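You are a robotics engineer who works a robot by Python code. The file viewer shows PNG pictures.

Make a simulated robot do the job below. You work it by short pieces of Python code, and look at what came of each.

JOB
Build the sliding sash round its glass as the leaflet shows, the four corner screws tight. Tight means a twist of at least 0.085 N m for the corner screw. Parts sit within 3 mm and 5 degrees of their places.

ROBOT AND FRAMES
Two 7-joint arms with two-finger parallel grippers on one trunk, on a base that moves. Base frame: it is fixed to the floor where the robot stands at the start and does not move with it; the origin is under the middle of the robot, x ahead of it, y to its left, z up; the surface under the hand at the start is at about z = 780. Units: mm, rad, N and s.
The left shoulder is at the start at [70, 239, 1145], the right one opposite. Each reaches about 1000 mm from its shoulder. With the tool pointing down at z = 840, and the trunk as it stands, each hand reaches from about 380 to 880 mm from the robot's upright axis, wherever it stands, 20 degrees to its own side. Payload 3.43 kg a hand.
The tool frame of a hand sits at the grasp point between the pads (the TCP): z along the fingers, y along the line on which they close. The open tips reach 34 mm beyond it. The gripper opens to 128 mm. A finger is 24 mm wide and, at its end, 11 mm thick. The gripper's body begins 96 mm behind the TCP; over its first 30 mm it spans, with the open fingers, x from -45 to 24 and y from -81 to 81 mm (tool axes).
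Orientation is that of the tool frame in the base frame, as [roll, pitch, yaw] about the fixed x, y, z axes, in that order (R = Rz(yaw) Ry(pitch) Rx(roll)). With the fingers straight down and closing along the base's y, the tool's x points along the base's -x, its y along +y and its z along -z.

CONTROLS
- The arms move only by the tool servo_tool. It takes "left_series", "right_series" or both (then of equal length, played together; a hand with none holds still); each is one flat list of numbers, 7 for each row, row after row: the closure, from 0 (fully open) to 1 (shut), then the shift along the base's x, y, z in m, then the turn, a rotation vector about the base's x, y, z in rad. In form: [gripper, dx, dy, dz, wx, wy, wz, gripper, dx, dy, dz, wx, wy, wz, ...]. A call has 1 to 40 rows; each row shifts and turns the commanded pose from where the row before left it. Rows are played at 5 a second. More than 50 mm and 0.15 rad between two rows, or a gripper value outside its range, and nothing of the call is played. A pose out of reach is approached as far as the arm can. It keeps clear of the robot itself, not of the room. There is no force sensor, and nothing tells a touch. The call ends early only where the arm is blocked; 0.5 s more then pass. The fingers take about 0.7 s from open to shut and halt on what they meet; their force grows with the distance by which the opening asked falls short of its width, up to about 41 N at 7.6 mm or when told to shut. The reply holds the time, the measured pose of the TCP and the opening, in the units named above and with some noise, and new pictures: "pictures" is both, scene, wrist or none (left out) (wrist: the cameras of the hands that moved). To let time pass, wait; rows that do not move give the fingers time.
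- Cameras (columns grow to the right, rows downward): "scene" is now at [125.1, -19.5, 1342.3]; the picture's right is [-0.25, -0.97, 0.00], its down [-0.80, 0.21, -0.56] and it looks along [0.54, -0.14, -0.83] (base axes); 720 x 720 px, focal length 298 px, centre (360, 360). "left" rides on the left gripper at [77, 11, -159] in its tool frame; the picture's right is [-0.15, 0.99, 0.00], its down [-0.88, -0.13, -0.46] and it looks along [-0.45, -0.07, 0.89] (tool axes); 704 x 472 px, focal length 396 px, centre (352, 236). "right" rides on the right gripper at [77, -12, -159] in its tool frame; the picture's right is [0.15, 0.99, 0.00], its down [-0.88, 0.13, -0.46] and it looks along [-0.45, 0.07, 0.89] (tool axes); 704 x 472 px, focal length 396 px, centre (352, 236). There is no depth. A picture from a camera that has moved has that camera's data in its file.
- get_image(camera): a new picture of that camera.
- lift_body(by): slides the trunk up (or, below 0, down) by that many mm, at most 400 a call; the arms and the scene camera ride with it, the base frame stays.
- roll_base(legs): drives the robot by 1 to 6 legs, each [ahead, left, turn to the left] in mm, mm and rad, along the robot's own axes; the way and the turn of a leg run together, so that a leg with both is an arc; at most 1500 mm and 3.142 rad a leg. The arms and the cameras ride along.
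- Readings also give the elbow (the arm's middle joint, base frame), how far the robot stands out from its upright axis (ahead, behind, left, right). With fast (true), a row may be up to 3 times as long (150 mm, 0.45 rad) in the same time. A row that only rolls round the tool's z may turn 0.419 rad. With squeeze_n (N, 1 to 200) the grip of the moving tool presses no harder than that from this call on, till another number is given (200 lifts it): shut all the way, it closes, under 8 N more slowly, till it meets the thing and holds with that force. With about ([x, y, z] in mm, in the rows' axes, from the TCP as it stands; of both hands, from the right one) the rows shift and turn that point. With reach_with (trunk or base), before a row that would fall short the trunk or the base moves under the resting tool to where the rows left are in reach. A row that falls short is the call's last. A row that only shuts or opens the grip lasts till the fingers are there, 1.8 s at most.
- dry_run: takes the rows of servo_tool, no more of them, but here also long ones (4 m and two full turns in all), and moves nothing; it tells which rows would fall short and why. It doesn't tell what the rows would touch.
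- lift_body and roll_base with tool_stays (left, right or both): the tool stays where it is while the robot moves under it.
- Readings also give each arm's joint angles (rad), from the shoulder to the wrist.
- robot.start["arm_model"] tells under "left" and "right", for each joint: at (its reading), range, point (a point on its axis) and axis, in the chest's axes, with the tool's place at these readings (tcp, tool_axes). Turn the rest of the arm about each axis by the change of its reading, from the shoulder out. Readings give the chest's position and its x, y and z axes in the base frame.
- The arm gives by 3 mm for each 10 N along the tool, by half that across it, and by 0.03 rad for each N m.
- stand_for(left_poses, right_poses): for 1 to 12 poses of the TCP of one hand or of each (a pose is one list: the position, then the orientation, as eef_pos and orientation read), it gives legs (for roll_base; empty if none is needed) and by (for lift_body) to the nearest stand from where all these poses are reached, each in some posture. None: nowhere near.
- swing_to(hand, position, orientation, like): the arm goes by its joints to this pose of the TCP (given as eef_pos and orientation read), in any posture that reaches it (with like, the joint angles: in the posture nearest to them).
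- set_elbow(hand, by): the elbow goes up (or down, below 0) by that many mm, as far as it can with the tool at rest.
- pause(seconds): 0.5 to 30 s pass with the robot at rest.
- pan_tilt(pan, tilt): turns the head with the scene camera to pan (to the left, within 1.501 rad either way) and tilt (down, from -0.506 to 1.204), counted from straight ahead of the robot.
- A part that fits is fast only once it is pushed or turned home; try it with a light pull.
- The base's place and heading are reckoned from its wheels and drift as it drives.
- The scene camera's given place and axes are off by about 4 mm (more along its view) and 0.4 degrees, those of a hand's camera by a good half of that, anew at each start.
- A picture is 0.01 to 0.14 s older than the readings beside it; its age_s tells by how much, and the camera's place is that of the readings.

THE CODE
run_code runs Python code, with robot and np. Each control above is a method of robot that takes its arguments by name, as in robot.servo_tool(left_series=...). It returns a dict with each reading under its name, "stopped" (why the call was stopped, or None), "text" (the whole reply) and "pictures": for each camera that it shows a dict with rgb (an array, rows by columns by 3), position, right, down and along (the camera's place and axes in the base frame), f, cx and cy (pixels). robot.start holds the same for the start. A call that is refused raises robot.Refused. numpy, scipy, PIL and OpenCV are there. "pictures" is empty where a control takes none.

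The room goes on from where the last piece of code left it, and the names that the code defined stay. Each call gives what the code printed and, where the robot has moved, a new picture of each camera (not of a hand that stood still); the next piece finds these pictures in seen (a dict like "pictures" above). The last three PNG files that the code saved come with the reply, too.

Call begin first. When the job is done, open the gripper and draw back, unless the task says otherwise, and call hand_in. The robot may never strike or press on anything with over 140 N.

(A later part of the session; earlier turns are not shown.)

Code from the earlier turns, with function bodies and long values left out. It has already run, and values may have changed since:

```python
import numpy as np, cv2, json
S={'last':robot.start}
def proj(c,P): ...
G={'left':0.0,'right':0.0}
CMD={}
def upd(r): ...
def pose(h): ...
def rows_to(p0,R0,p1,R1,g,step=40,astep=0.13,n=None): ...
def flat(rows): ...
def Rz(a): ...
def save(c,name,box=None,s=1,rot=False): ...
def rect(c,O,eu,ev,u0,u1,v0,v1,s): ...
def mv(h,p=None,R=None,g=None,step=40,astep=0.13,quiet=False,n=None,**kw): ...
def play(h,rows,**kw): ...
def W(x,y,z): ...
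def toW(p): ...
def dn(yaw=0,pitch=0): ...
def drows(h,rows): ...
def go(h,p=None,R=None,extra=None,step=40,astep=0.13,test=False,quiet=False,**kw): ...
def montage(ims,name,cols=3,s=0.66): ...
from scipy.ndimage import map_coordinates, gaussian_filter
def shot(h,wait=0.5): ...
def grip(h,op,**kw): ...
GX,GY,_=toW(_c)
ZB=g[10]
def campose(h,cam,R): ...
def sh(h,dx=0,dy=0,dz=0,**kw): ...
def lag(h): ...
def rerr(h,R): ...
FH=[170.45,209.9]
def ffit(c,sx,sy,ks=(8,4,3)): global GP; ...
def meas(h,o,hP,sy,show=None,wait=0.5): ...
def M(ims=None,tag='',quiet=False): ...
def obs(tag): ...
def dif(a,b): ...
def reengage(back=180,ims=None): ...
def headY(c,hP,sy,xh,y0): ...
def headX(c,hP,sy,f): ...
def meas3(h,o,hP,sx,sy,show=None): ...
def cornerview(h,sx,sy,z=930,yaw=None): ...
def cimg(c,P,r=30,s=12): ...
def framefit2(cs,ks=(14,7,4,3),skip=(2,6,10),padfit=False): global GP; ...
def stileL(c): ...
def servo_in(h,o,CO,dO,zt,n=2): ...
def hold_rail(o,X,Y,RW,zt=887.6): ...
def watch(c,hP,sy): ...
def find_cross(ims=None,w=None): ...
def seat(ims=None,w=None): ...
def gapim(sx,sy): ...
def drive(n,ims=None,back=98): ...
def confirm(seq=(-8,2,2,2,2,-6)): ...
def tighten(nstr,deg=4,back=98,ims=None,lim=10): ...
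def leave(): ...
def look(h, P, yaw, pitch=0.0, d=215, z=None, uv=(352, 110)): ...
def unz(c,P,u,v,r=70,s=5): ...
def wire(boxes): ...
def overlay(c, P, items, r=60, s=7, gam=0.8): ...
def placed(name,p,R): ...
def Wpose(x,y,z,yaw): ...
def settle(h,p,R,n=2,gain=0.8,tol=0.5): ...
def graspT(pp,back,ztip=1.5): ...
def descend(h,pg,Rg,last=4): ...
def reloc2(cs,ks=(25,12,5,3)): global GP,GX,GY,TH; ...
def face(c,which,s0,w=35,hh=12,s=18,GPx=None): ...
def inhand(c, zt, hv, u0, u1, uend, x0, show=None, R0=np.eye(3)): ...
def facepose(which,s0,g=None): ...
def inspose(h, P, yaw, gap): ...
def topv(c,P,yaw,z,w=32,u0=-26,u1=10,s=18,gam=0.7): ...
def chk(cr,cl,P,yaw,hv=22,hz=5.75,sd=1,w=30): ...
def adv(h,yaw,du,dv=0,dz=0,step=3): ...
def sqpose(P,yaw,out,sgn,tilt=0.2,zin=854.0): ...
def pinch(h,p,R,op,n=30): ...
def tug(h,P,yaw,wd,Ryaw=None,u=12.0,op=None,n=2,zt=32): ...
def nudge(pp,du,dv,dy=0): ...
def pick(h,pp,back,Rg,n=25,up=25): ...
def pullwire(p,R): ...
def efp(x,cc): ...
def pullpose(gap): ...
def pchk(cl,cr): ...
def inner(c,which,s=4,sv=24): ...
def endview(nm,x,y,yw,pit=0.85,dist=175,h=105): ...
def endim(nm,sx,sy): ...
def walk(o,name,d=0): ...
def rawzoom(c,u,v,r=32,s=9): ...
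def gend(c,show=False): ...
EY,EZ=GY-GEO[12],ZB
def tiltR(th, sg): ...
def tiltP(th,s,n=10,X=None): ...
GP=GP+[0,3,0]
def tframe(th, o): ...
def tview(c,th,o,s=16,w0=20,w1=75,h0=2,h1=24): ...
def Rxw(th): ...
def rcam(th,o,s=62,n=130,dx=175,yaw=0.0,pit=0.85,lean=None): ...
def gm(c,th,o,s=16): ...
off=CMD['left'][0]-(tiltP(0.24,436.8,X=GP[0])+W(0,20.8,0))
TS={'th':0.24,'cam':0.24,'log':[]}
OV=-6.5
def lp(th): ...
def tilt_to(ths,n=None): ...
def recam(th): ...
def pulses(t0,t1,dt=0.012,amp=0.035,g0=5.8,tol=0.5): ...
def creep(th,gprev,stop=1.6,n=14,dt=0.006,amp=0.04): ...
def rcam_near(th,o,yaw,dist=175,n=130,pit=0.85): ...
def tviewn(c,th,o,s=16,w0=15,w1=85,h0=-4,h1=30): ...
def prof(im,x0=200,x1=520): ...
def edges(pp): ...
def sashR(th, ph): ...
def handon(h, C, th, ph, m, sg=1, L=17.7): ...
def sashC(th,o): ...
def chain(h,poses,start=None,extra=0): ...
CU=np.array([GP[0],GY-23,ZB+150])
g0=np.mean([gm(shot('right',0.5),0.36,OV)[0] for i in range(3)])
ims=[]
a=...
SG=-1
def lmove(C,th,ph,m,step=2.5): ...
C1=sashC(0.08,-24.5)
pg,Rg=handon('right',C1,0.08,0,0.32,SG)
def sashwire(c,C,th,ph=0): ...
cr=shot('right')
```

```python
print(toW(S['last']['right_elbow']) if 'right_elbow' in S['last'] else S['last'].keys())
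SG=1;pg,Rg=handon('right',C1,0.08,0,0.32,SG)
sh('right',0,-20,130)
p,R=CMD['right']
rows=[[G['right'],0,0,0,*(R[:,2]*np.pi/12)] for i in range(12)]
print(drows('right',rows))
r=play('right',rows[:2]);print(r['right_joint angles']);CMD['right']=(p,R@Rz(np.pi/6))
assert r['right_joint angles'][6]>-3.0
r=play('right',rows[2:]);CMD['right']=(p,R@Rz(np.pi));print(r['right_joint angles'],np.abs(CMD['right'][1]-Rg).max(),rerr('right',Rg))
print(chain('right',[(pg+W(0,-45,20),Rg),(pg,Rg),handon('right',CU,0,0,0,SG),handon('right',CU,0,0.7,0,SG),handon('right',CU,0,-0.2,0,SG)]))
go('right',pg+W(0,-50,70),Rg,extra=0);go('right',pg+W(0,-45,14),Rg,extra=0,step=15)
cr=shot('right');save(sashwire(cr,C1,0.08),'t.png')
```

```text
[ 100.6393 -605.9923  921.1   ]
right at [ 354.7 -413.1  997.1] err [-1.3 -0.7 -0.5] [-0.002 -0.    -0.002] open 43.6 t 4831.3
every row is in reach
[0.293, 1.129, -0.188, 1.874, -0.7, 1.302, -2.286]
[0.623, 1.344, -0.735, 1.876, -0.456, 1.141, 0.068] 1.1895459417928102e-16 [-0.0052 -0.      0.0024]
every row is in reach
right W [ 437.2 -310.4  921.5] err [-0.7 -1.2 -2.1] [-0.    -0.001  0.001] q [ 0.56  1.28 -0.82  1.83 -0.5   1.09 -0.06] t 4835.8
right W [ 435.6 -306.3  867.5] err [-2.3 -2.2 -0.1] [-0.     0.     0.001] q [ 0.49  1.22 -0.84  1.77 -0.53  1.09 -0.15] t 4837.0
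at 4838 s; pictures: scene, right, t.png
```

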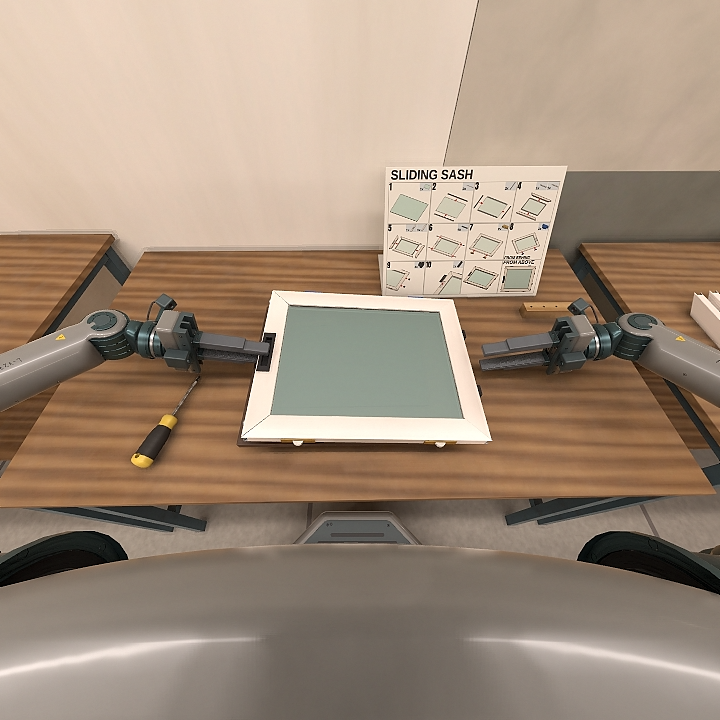

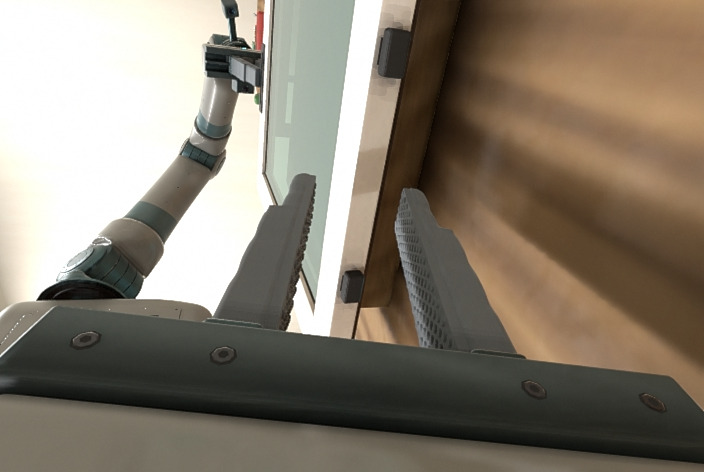

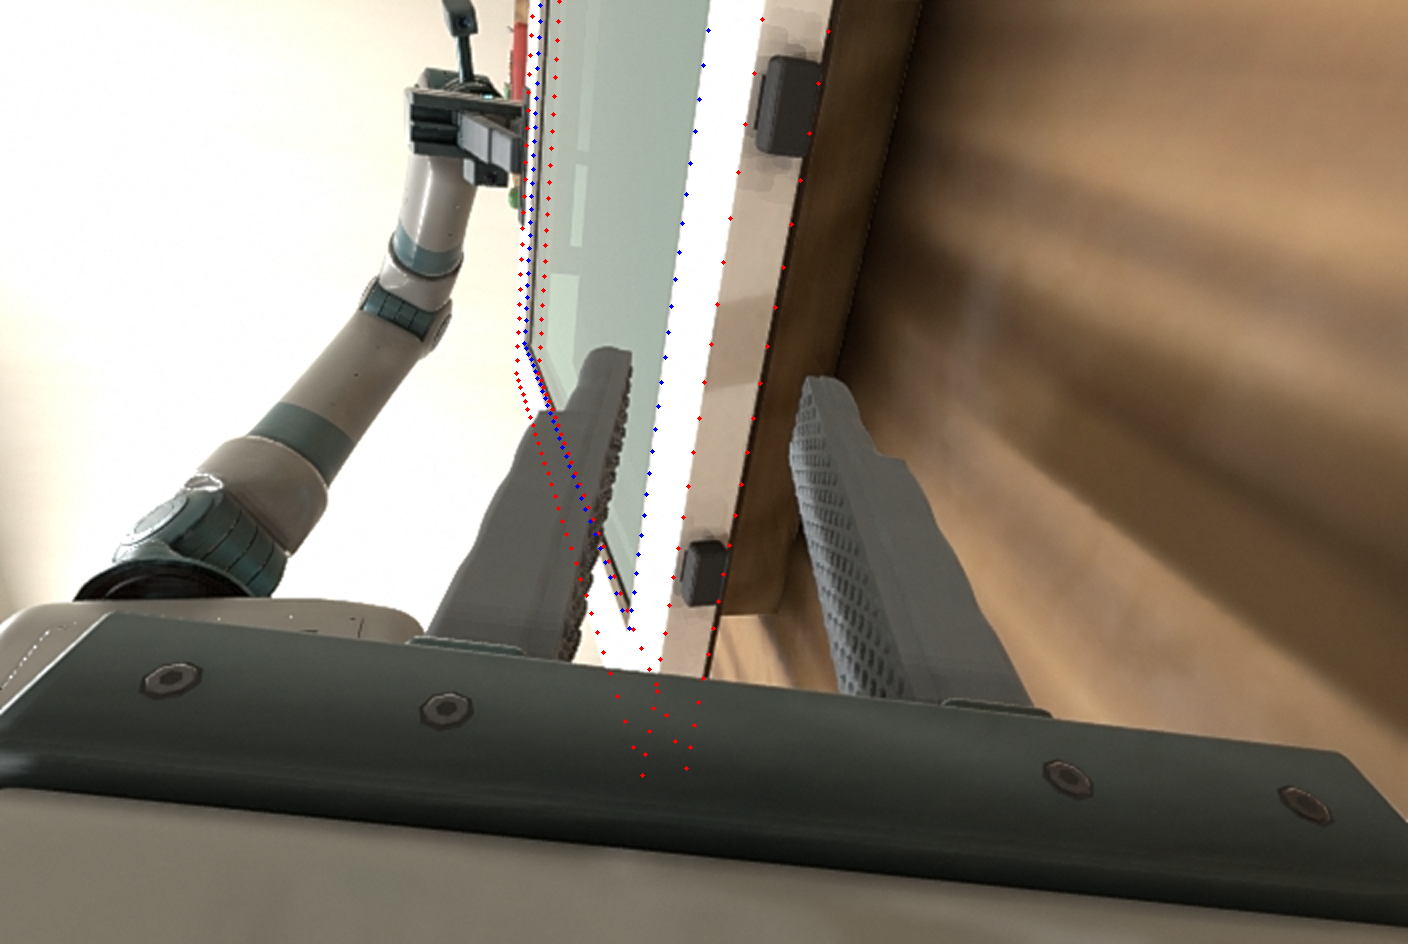

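```python
go('right',pg+W(0,-22,5.5),Rg,extra=0,step=8);settle('right',pg+W(0,-22,5.5),Rg)
mv('right',CMD['right'][0]+W(0,22,-5.5),step=5,quiet=True);settle('right',pg,Rg,n=1)
c0=shot('right')
print(grip('right',0,squeeze_n=20));upd(robot.pause(seconds=0.8))
print(S['last']['right_opening'],S['last']['left_opening'],toW(pose('right')[0]-pg),lag('left'),lag('right'))
offR=CMD['right'][0]-pg;print(toW(offR),rerr('right',Rg))
save(sashwire(shot('right',0),C1,0.08),'t.png')
```

```text
right W [ 436.3 -282.5  858.5] err [-1.6 -1.4 -0.6] [-0.002  0.     0.003] q [ 0.5   1.18 -0.86  1.8  -0.57  1.04 -0.12] t 4840.7
right W [ 437.6 -281.3  859.6] err [-0.4 -0.1  0.5] [-0.002 -0.     0.001]
right W [ 437.1 -258.9  854.3] err [-0.8  0.2  0.7] [-0.004 -0.005  0.004]
24.3
24.3 20.4 [1.4832 1.1254 1.1995] [ 0.5 -0.9 -0.3] [-0.4 -0.5  0.3]
[1.8938 1.6215 0.8813] [-0.0022 -0.001   0.0024]
at 4848 s; pictures: scene, right, t.png
```

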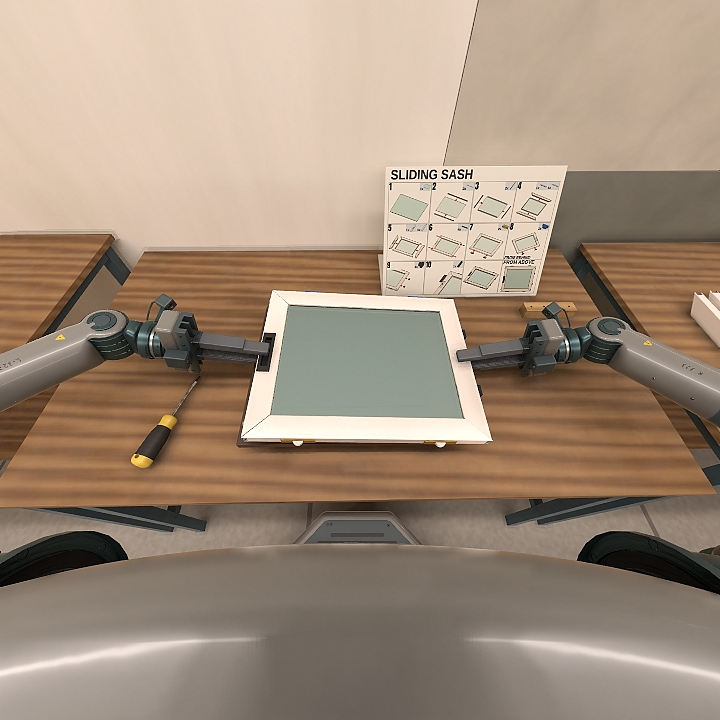

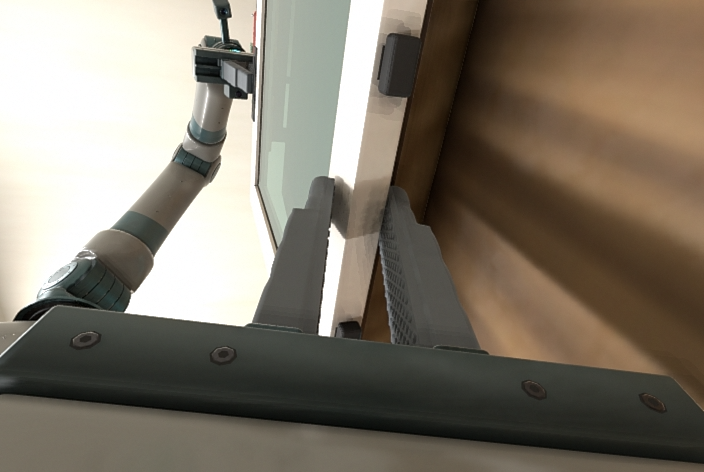

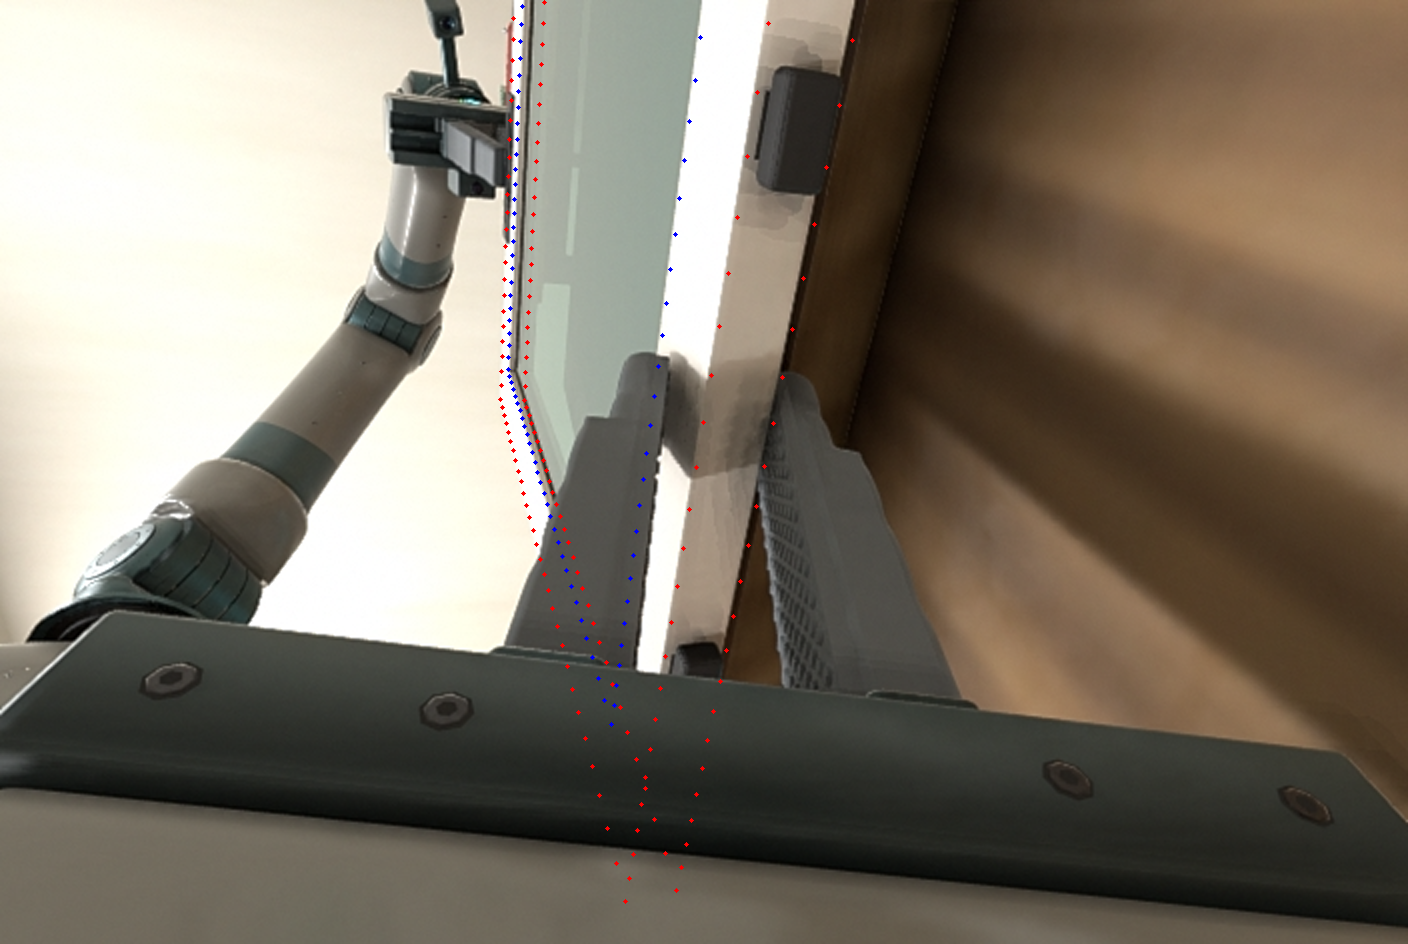

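```python
SS={'s':np.r_[C1,0.08,0,0.16,0.32]}
OFF={'left':off.copy(),'right':offR.copy()}
def hands(s): return {h:(lambda a:(a[0]+OFF[h],a[1]))(handon(h,s[:3],s[3],s[4],s[5 if h=='left' else 6])) for h in ('left','right')}
def two(targets,ns,**kw):
    rows={'left':[],'right':[]};cur={h:CMD[h] for h in rows};s0=SS['s']
    for s1,n in zip(targets,ns):
        s1=np.array(s1,float)
        for i in range(1,n+1):
            H=hands(s0+(s1-s0)*i/n)
            for h in rows: rows[h]+=rows_to(*cur[h],*H[h],1.0,n=1);cur[h]=H[h]
        s0=s1
    assert len(rows['left'])<=40
    t=robot.dry_run(left_series=flat(rows['left']),right_series=flat(rows['right']))['text'];assert 'every row is in reach' in t and 'short' not in t,t
    r=upd(robot.servo_tool(left_series=flat(rows['left']),right_series=flat(rows['right']),**kw))
    for h in rows: CMD[h]=cur[h]
    SS['s']=s0
    print('open',r['left_opening'],r['right_opening'],'lag',lag('left'),lag('right'),'rot',rerr('left',CMD['left'][1]).round(3),rerr('right',CMD['right'][1]).round(3))
    if r.get('stopped') or 'out of reach' in r['text']: print(r['text']);raise RuntimeError('short')
    return r
Cy=C1[1]
two([[GP[0],Cy,ZB+26,0.04,0,0.16,0.24]],[8])
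two([[GP[0],Cy,ZB+45,0.0,0,0.12,0.12]],[8])
two([[GP[0],Cy,ZB+75,0.0,0,0.0,0.0]],[10])
print(grip('left',0,squeeze_n=200),grip('right',0,squeeze_n=200),lag('left'),lag('right'))
```

```text
open 20.4 22.4 lag [ 0.  -1.3  0.5] [-2.6 -2.4  1.7] rot [-0.001  0.003 -0.002] [-0.002  0.    -0.001]
open 20.0 19.6 lag [-1.5 -1.4 -2.7] [ 0.5 -2.5  1.7] rot [ 0.006  0.004 -0.001] [-0.001  0.003  0.002]
open 20.2 17.4 lag [ 0.4 -1.2  0.9] [-0.8 -2.3 -0.6] rot [ 0.012  0.001 -0.003] [-0.009 -0.001 -0.001]
19.6 17.2 [ 0.7 -1.2  0.8] [-0.2 -1.  -1.7]
at 4859 s; pictures: scene, right, left
```

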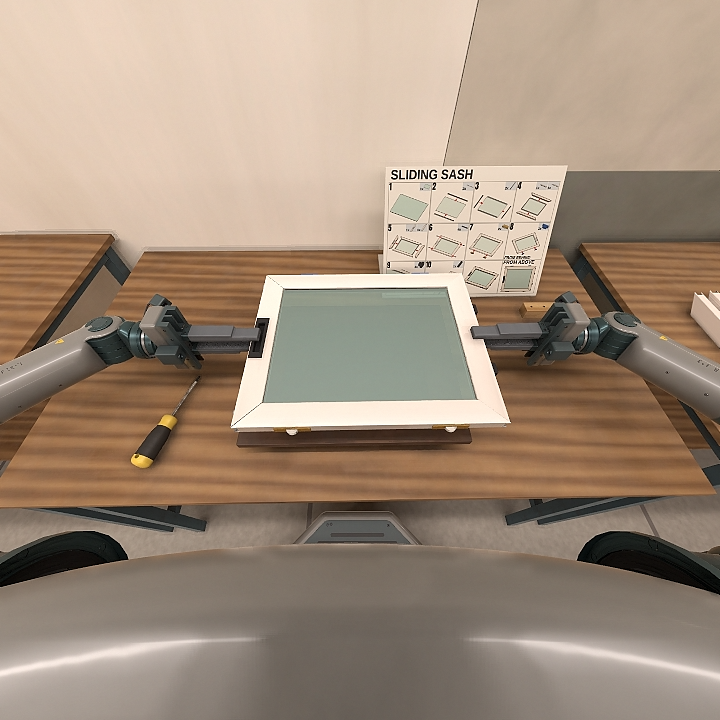

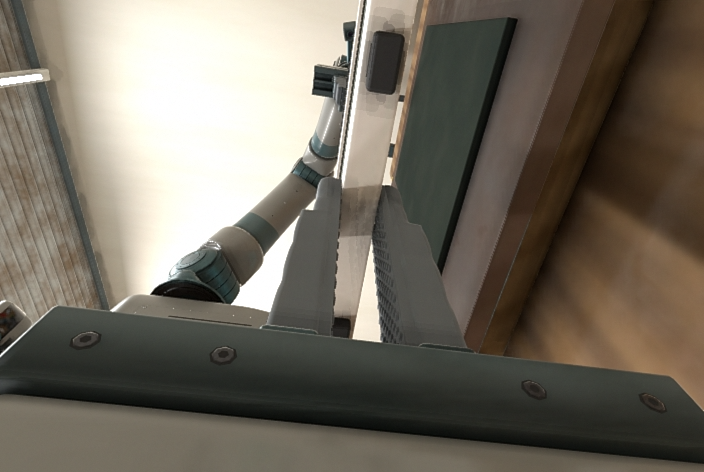

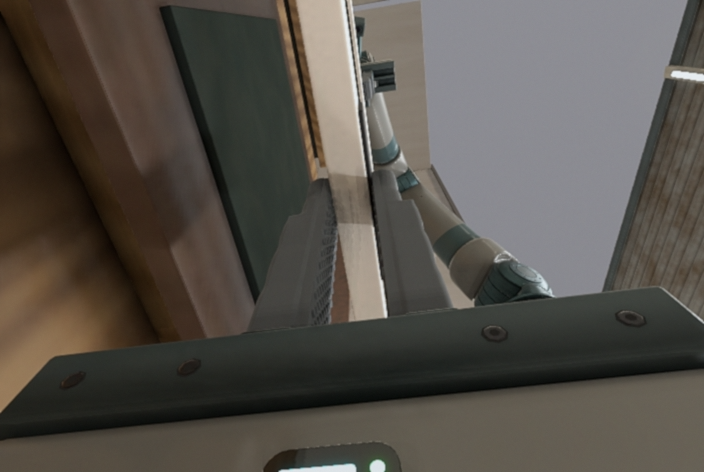

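```python
two([[GP[0],Cy,ZB+165,0.0,0,0.0,0.0]],[12])
two([[GP[0],Cy,ZB+165,0.0,0.35,0.0,0.0]],[9])
two([[GP[0],Cy,ZB+165,0.0,0.72,0.0,0.0]],[7])
upd(robot.pause(seconds=2))
```

```text
open 19.6 17.2 lag [-0.4 -0.2 -0.2] [-0.4 -1.8  1. ] rot [ 0.013  0.001 -0.005] [-0.004 -0.001 -0.003]
open 19.6 17.2 lag [ 0.4 -2.  -0.8] [-1.6 -2.1 -1. ] rot [0.012 0.005 0.002] [-0.003  0.005 -0.002]
open 19.6 17.2 lag [-2.  -3.3 -1.8] [-0.1 -1.5 -0.3] rot [0.008 0.006 0.008] [-0.004  0.003 -0.002]
at 4870 s; pictures: scene, right, left
```

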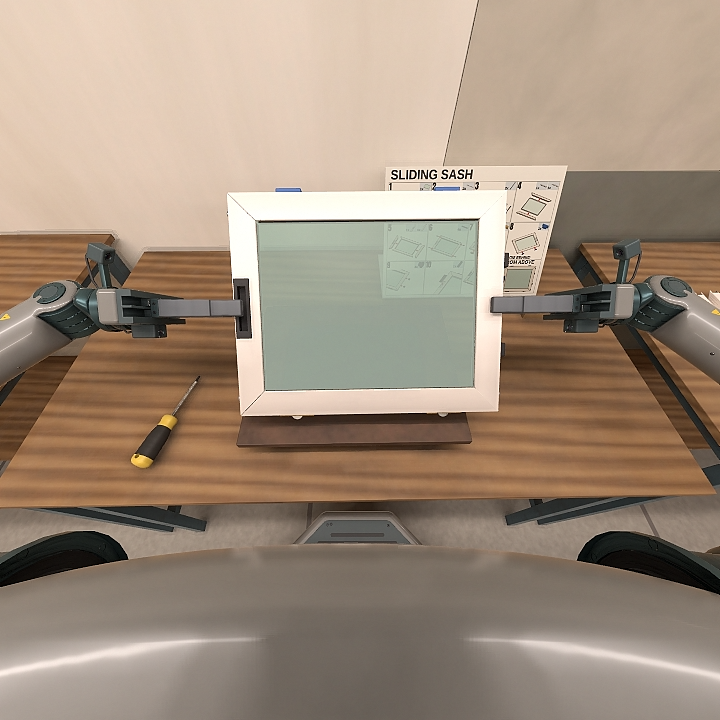

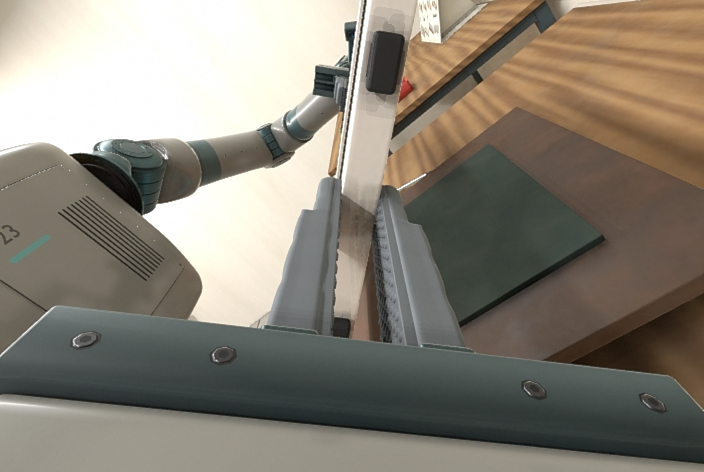

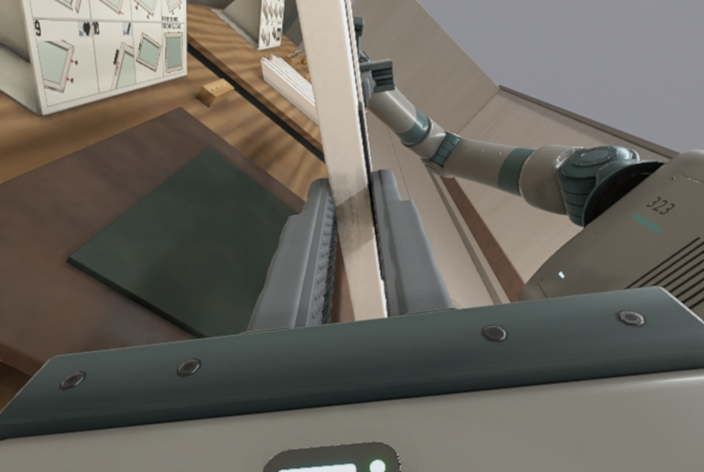

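```python
two([[GP[0],Cy,ZB+165,0.0,0.0,0.0,0.0]],[18])
EYL=GY+207.7
def sashCL(th,o):  # right side up by th>0; o<0: left stile overhangs the board's left edge
    ey=np.array([0,-np.cos(th),np.sin(th)]);O=np.array([GP[0],EYL,EZ])+(o*np.array([0,-1.,0]) if o>0 else o*ey);return O+FH[1]*ey
C2=sashCL(0.08,-24.5);print(C2)
two([[GP[0],C2[1],ZB+75,0.0,0,0.0,0.0]],[14])
print(grip('left',0,squeeze_n=22),grip('right',0,squeeze_n=22))
two([[GP[0],C2[1],ZB+45,0.0,0,0.12,0.12]],[10])
two([[GP[0],C2[1],ZB+26,-0.04,0,0.24,0.16]],[8])
two([[GP[0],C2[1],C2[2]+2,-0.075,0,0.315,0.16]],[8])
two([[GP[0],C2[1],C2[2]-0.5,-0.08,0,0.32,0.16]],[4])
print(toW(pose('left')[0]),toW(handon('left',C2,-0.08,0,0.32)[0]),toW(pose('right')[0]),toW(handon('right',C2,-0.08,0,0.16)[0]))
save(sashwire(shot('left',0.5),C2,-0.08),'t.png')
```

```text
open 19.6 17.2 lag [-0.2 -2.5  0.5] [-0.7 -1.2 -1.2] rot [ 0.009  0.001 -0.004] [-0.002 -0.001 -0.001]
[437.9038   9.4693 854.2754]
open 19.6 17.2 lag [-1.1 -0.8  0.3] [-1.8 -2.  -2.1] rot [ 0.007  0.003 -0.004] [-0.002  0.    -0.001]
20.1 17.5
open 20.1 19.5 lag [-0.5  0.1 -0.6] [-1.4 -0.9  0.6] rot [-0.001  0.003 -0.002] [-0.004  0.003  0.   ]
open 20.6 20.1 lag [-1.5 -2.2  0.1] [-2.8 -2.1  0.7] rot [-0.009  0.005  0.002] [-0.001  0.003 -0.003]
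open 21.0 20.2 lag [ 0.5  0.8 -1. ] [-2.6 -2.7 -0.6] rot [-0.012  0.003 -0.002] [-0.002  0.003 -0.005]
open 21.0 20.6 lag [-0.9 -0.5  0.5] [-0.7 -2.9 -0.2] rot [-0.007  0.005 -0.001] [-0.005  0.004  0.   ]
[437.6742 231.3662 855.2   ] [437.9038 232.047  854.4703] [ 439.1388 -215.0092  885.5   ] [ 437.9038 -213.7657  885.3328]
at 4889 s; pictures: scene, right, left, t.png
```

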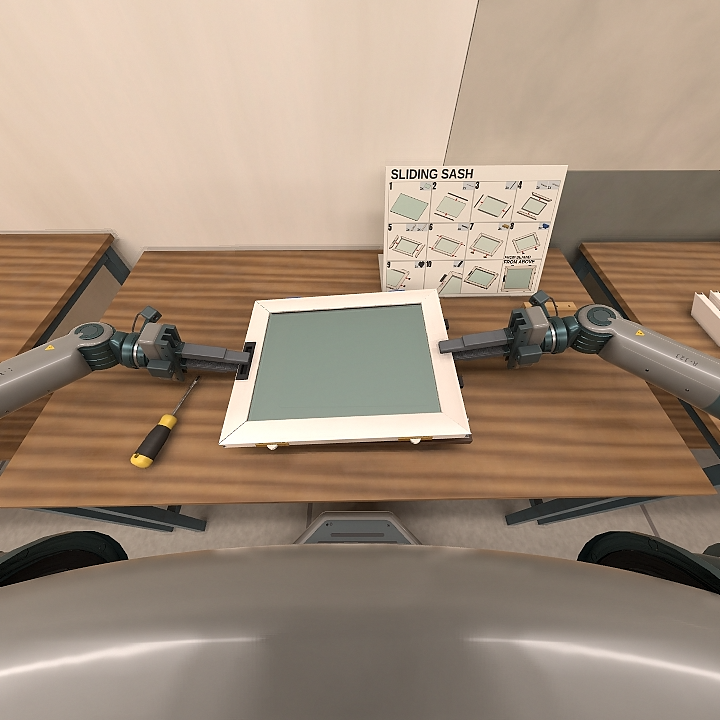

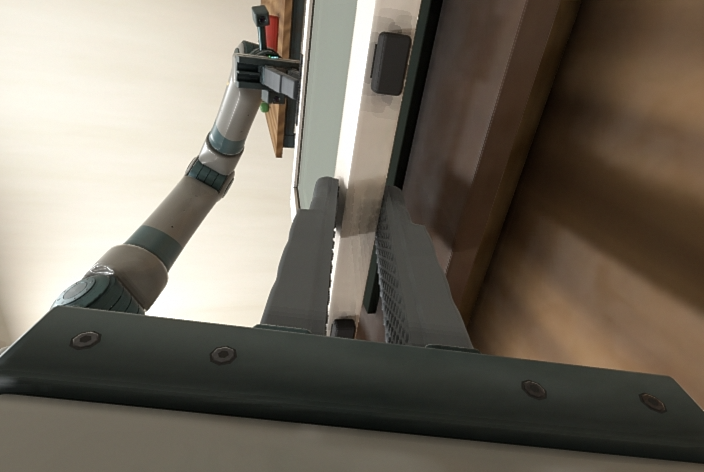

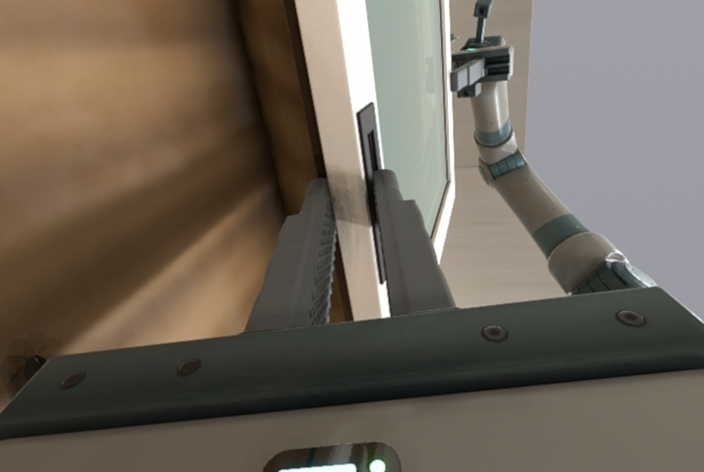

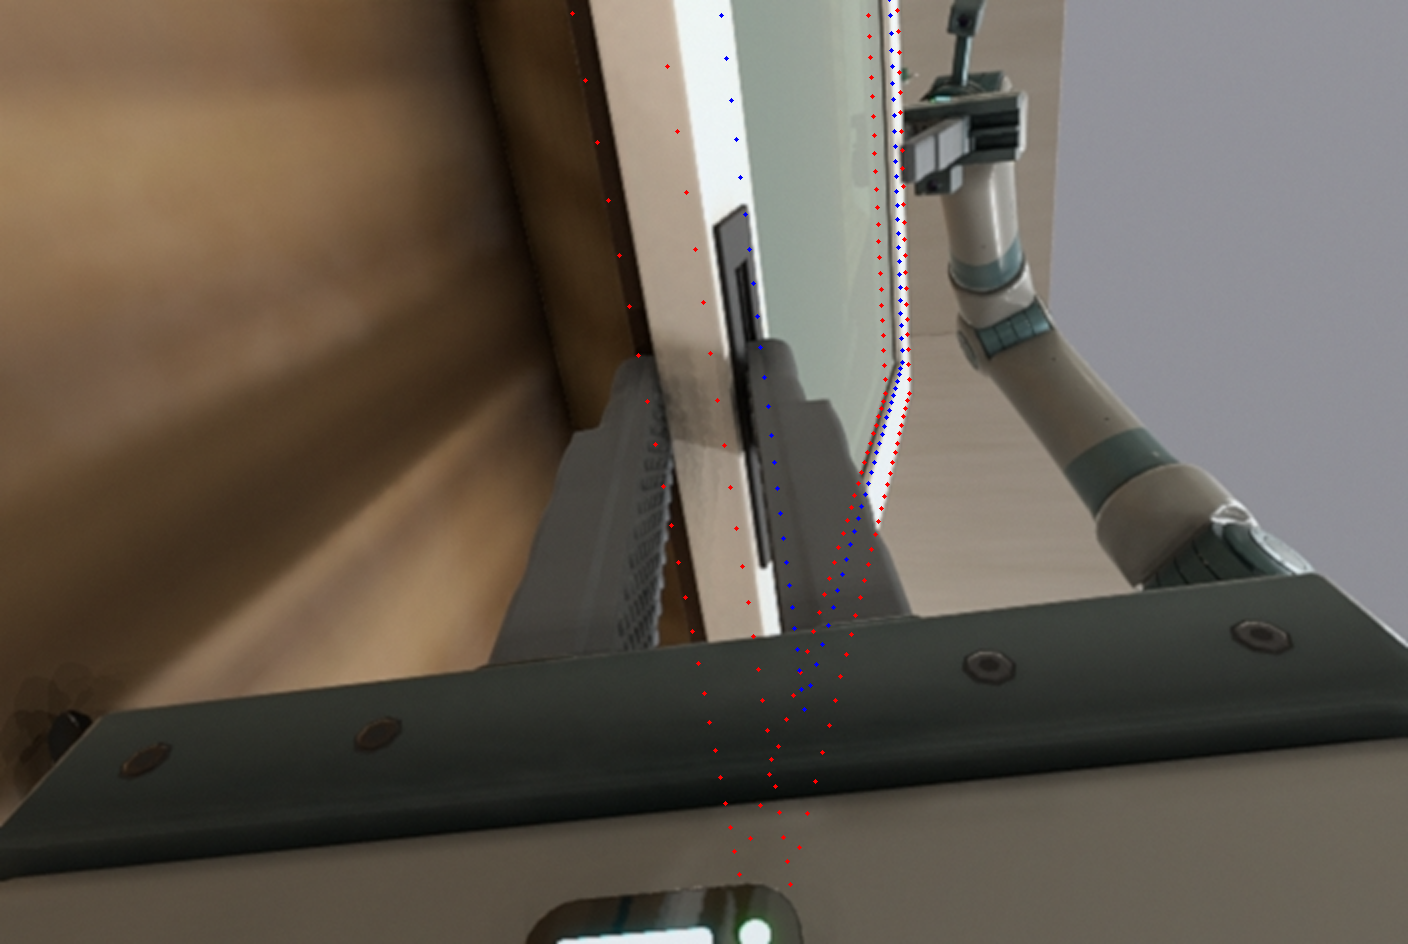

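```python
ims=[]
for dz in (-2,-2):
    sh('left',0,0,dz,step=1,quiet=True);c=shot('left');print(toW(pose('left')[0]),lag('left'),S['last']['left_opening']);ims.append(sashwire(c,C2,-0.08)[0:640,450:950])
for op in (26,44):
    G['left']=1-op/128;grip('left',op);c=shot('left');ims.append(sashwire(c,C2,-0.08)[0:640,450:950]);print(S['last']['left_opening'],lag('left'))
montage(ims,'t.png',cols=4,s=0.95)
```

```text
[438.8081 233.159  853.8   ] [0.2 1.3 1.1] 21.0
[438.8081 233.159  853.7   ] [0.2 1.3 3. ] 21.0
26.2 [-1.2 -1.5  4.9]
44.8 [-1.7  0.2  0.5]
at 4897 s; pictures: scene, left, t.png
```

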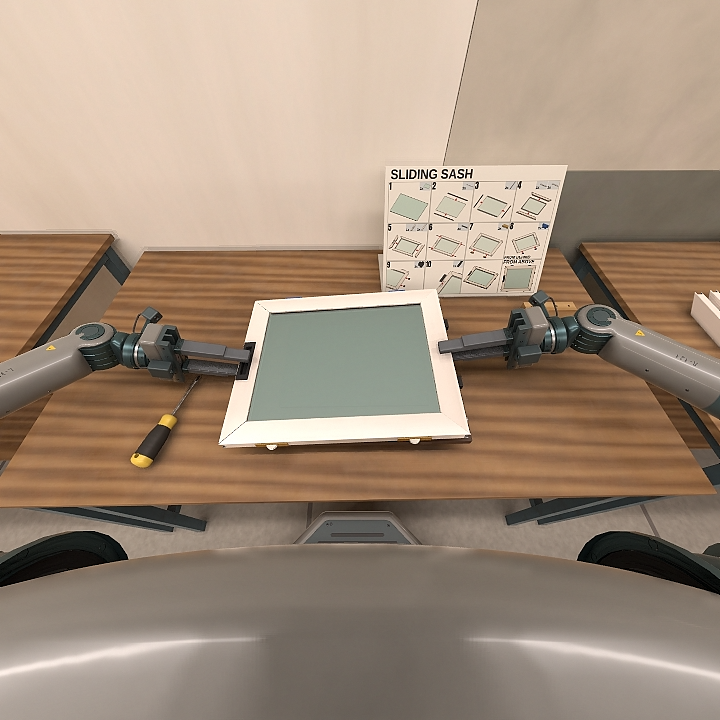

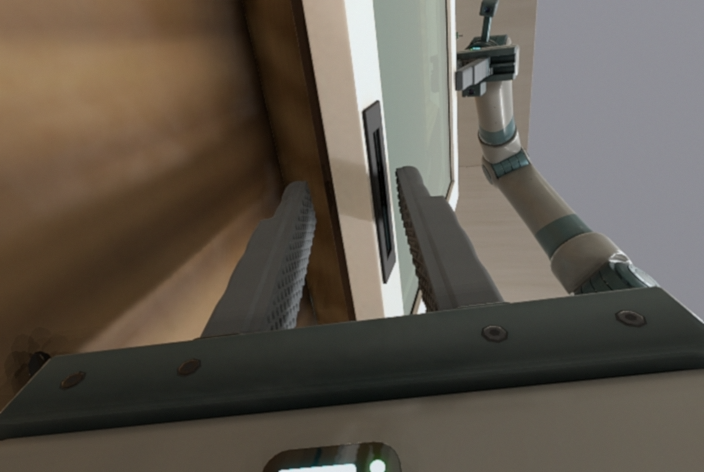

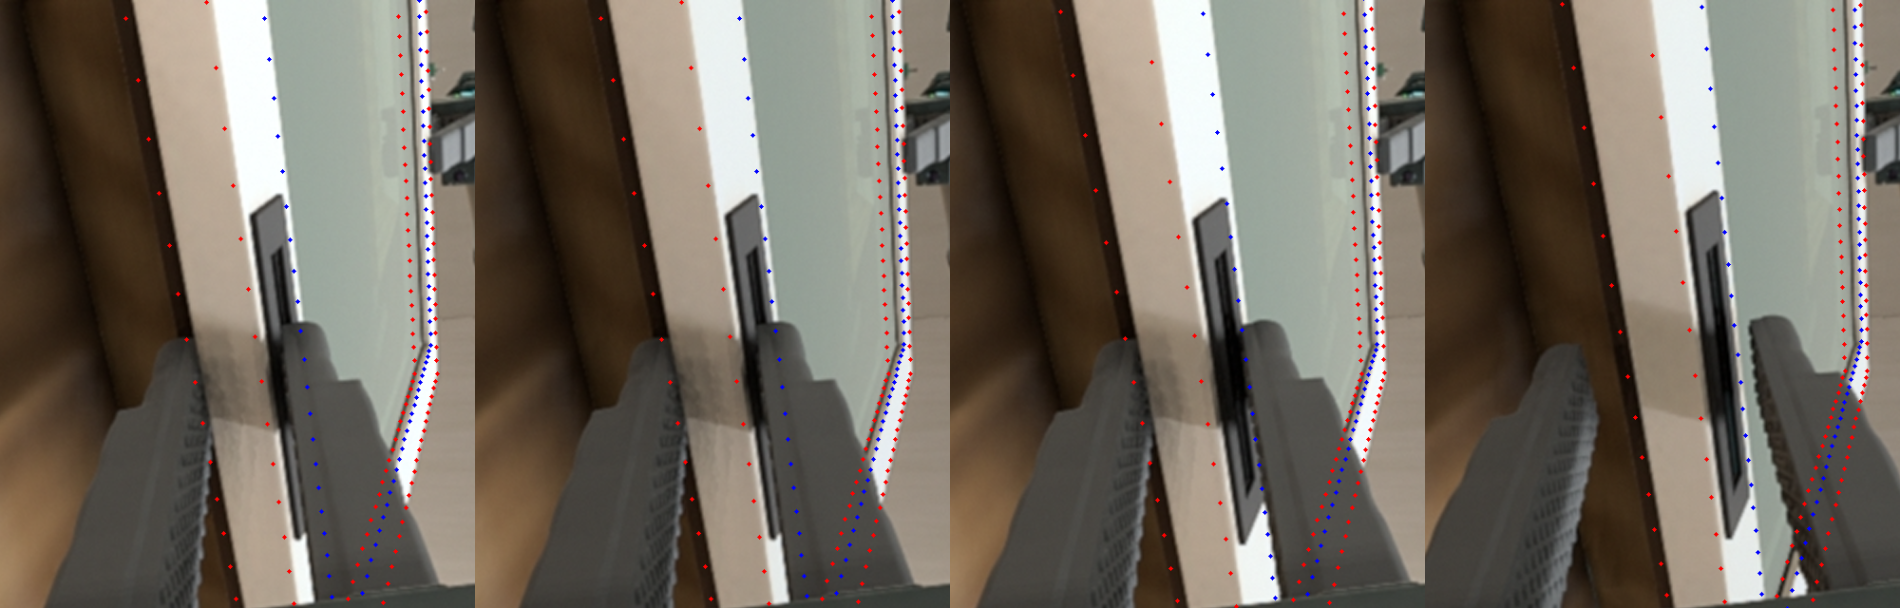

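```python
sh('left',0,22,8,step=6,quiet=True);sh('left',0,25,20,step=10,quiet=True);sh('left',0,10,110,quiet=True);grip('left',0,squeeze_n=200)
def rmove(C,th,ph,m,step=2.5):
    p,R=handon('right',C,th,ph,m);return go('right',p+OFF['right'],R,extra=0,step=step,astep=0.02)
for th in (0.12,0.16,0.20,0.24): rmove(sashCL(th,-24.5),-th,0,0.24-th,step=4)
print(grip('right',0,squeeze_n=200))
rmove(sashCL(0.24,-8),-0.24,0,0,step=2)
def tframeL(th,o):
    ey=np.array([0,-np.cos(th),np.sin(th)]);en=np.array([0,np.sin(th),np.cos(th)])
    return np.array([GP[0],EYL,EZ])+o*ey,ey,en
def lcam(th,o,s=85,n=130,dx=175,pit=0.85):
    O,ey,en=tframeL(th,o);C=O+[FH[0]-40-dx,0,0]+s*ey+n*en
    return campose('left',W(*C),Rxw(-th)@dn(0,pit))
def tviewL(c,th,o,s=16,w0=20,w1=75,h0=2,h1=24):
    O,ey,en=tframeL(th,o);return rect(c,W(*(O+[FH[0]-40,0,0])),W(*-ey),W(*en),-w1,-w0,h0,h1,s)
p,R=lcam(0.26,-8);print(toW(p));go('left',p+W(0,20,70),R,test=True)
```

```text
right W [ 437.4 -212.2  901.9] err [-2.4 -1.6  0.4] [-0.011  0.003 -0.003] q [ 0.58  1.13 -0.9   1.95 -0.69  0.87  0.08] t 4902.9
right W [ 436.6 -210.4  917. ] err [-3.2 -1.8  0.2] [-0.006  0.005  0.   ] q [ 0.6   1.14 -0.9   1.97 -0.68  0.87  0.11] t 4904.6
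right W [ 436.4 -206.6  931.1] err [-3.4 -0.8 -0.9] [-0.001  0.003 -0.001] q [ 0.62  1.14 -0.89  1.99 -0.68  0.87  0.14] t 4905.9
right W [ 437.8 -202.4  948.1] err [-2.   0.1  1. ] [-0.011  0.005 -0.002] q [ 0.66  1.15 -0.89  2.02 -0.7   0.86  0.2 ] t 4907.2
16.9
right W [ 438.6 -217.   949.9] err [-1.2  1.5 -1.1] [-0.006  0.001  0.002] q [ 0.66  1.18 -0.9   2.   -0.65  0.88  0.15] t 4909.9
[564.833  129.7541 939.2212]
extra 0 left hand would fall short: row 18, 19, 20, 21, 22, 23 (row 18: joint 6, 7 at its end (1 is at the shoulder); short by 8.0 mm and 0.122 rad; another posture of the arm reaches the last pose; with reach_with the robot looks for a place from which the rows are in reach)
ok extra 1
at 4910 s; pictures: scene, right, left
```

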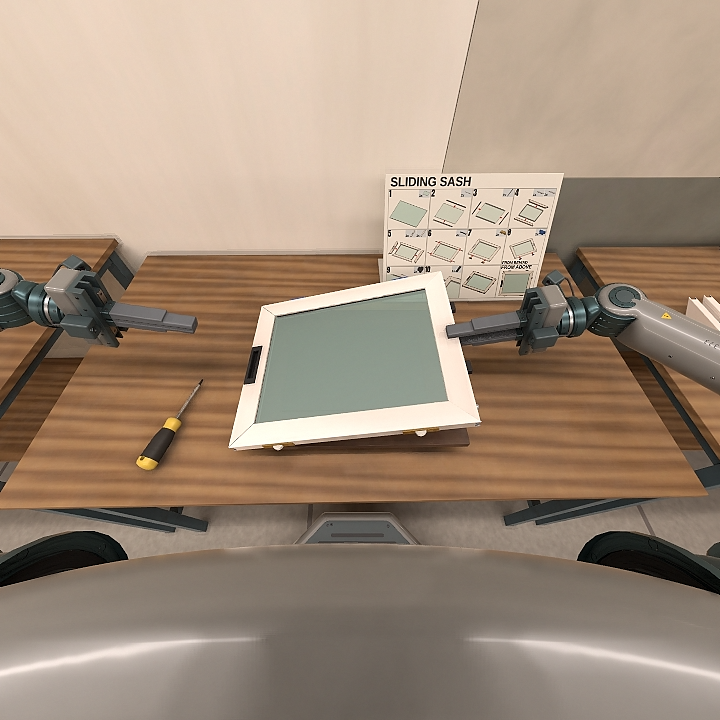

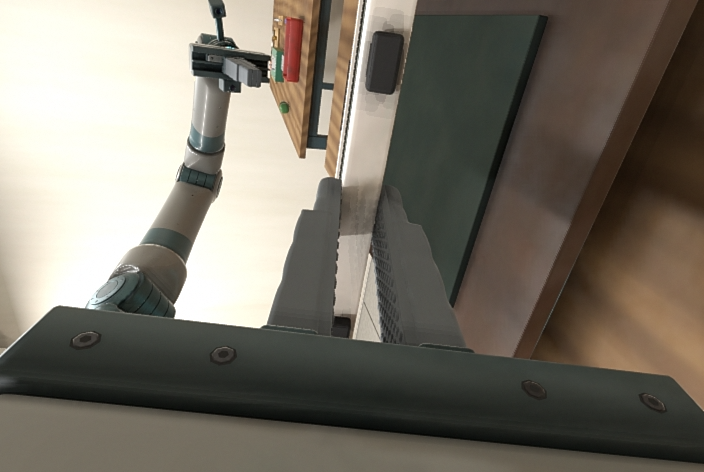

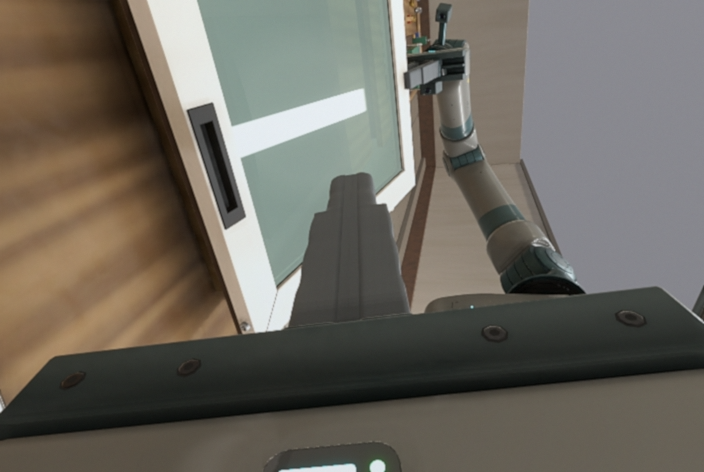

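```python
go('left',p+W(0,20,70),R,extra=1);go('left',p,R,extra=0)
def gmi(im,s=16):
    g=im.astype(float).mean(2);gs=gaussian_filter(g,3)
    r0=gs[:,40:200].mean(1).argmin();r1=r0-25+gs[r0-25:r0+26,330:450].mean(1).argmin()
    row=gaussian_filter(g[r1-5:r1+6].mean(0),4);d=np.diff(row)
    i=300+np.argmax(row[300:]>row[:300].mean()+50);i=i-12+d[i-12:i+13].argmax()
    w=np.maximum(d[i-12:i+13]-0.5*d[i],0);e=(i+w@np.arange(-12,13)/w.sum())/s
    row2=g[r1-50:r1-28].mean(0);d=np.diff(gaussian_filter(row2,4));j0=max(i-60,0);j=j0+d[j0:i+220].argmax()
    w=np.maximum(d[j-12:j+13]-0.5*d[j],0);k=(j+w@np.arange(-12,13)/w.sum())/s
    im=im.copy();cv2.line(im,(int(e*s),r1+20),(int(e*s),r1+60),(255,0,0),2);cv2.line(im,(int(k*s),r1-100),(int(k*s),r1-60),(0,0,255),2)
    cv2.putText(im,'%.2f'%(k-e),(10,40),0,1.2,(255,0,0),2)
    return k-e,85-k,30-r1/s,im
def gmL(c,th,o): return gmi(tviewL(c,th,o,s=16,w0=15,w1=85,h0=-4,h1=30))
cs=[shot('left',0.7) for i in range(3)]
for c in cs: a=gmL(c,0.24,-8);print(np.round(a[:3],2))
save(a[3],'t.png');montage([tviewL(c,0.24,-8,s=6,w0=25,w1=290,h0=0,h1=22) for c in cs],'t2.png',cols=1,s=1)
print(np.round(edges(np.mean([prof(tviewL(c,0.24,-8,s=16,w0=15,w1=85,h0=-4,h1=30)) for c in cs],0)),2))
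```

```text
left W [ 565.2  150.6 1011.5] err [0.4 0.9 2.3] [-0.002 -0.001  0.006] q [ 1.22  0.83 -1.18  2.42 -2.48  1.56 -1.58] t 4916.4
left W [563.4 131.7 941.9] err [-1.4  1.9  2.7] [-0.004  0.002  0.009] q [ 1.09  0.78 -1.26  2.38 -2.68  1.52 -1.55] t 4917.9
[ 3.31 42.07 13.44]
[ 3.28 42.05 13.31]
[ 3.32 42.08 13.31]
[  2.1    5.66   8.04 138.21  19.15 122.61]
at 4920 s; pictures: scene, left, t.png, t2.png
```

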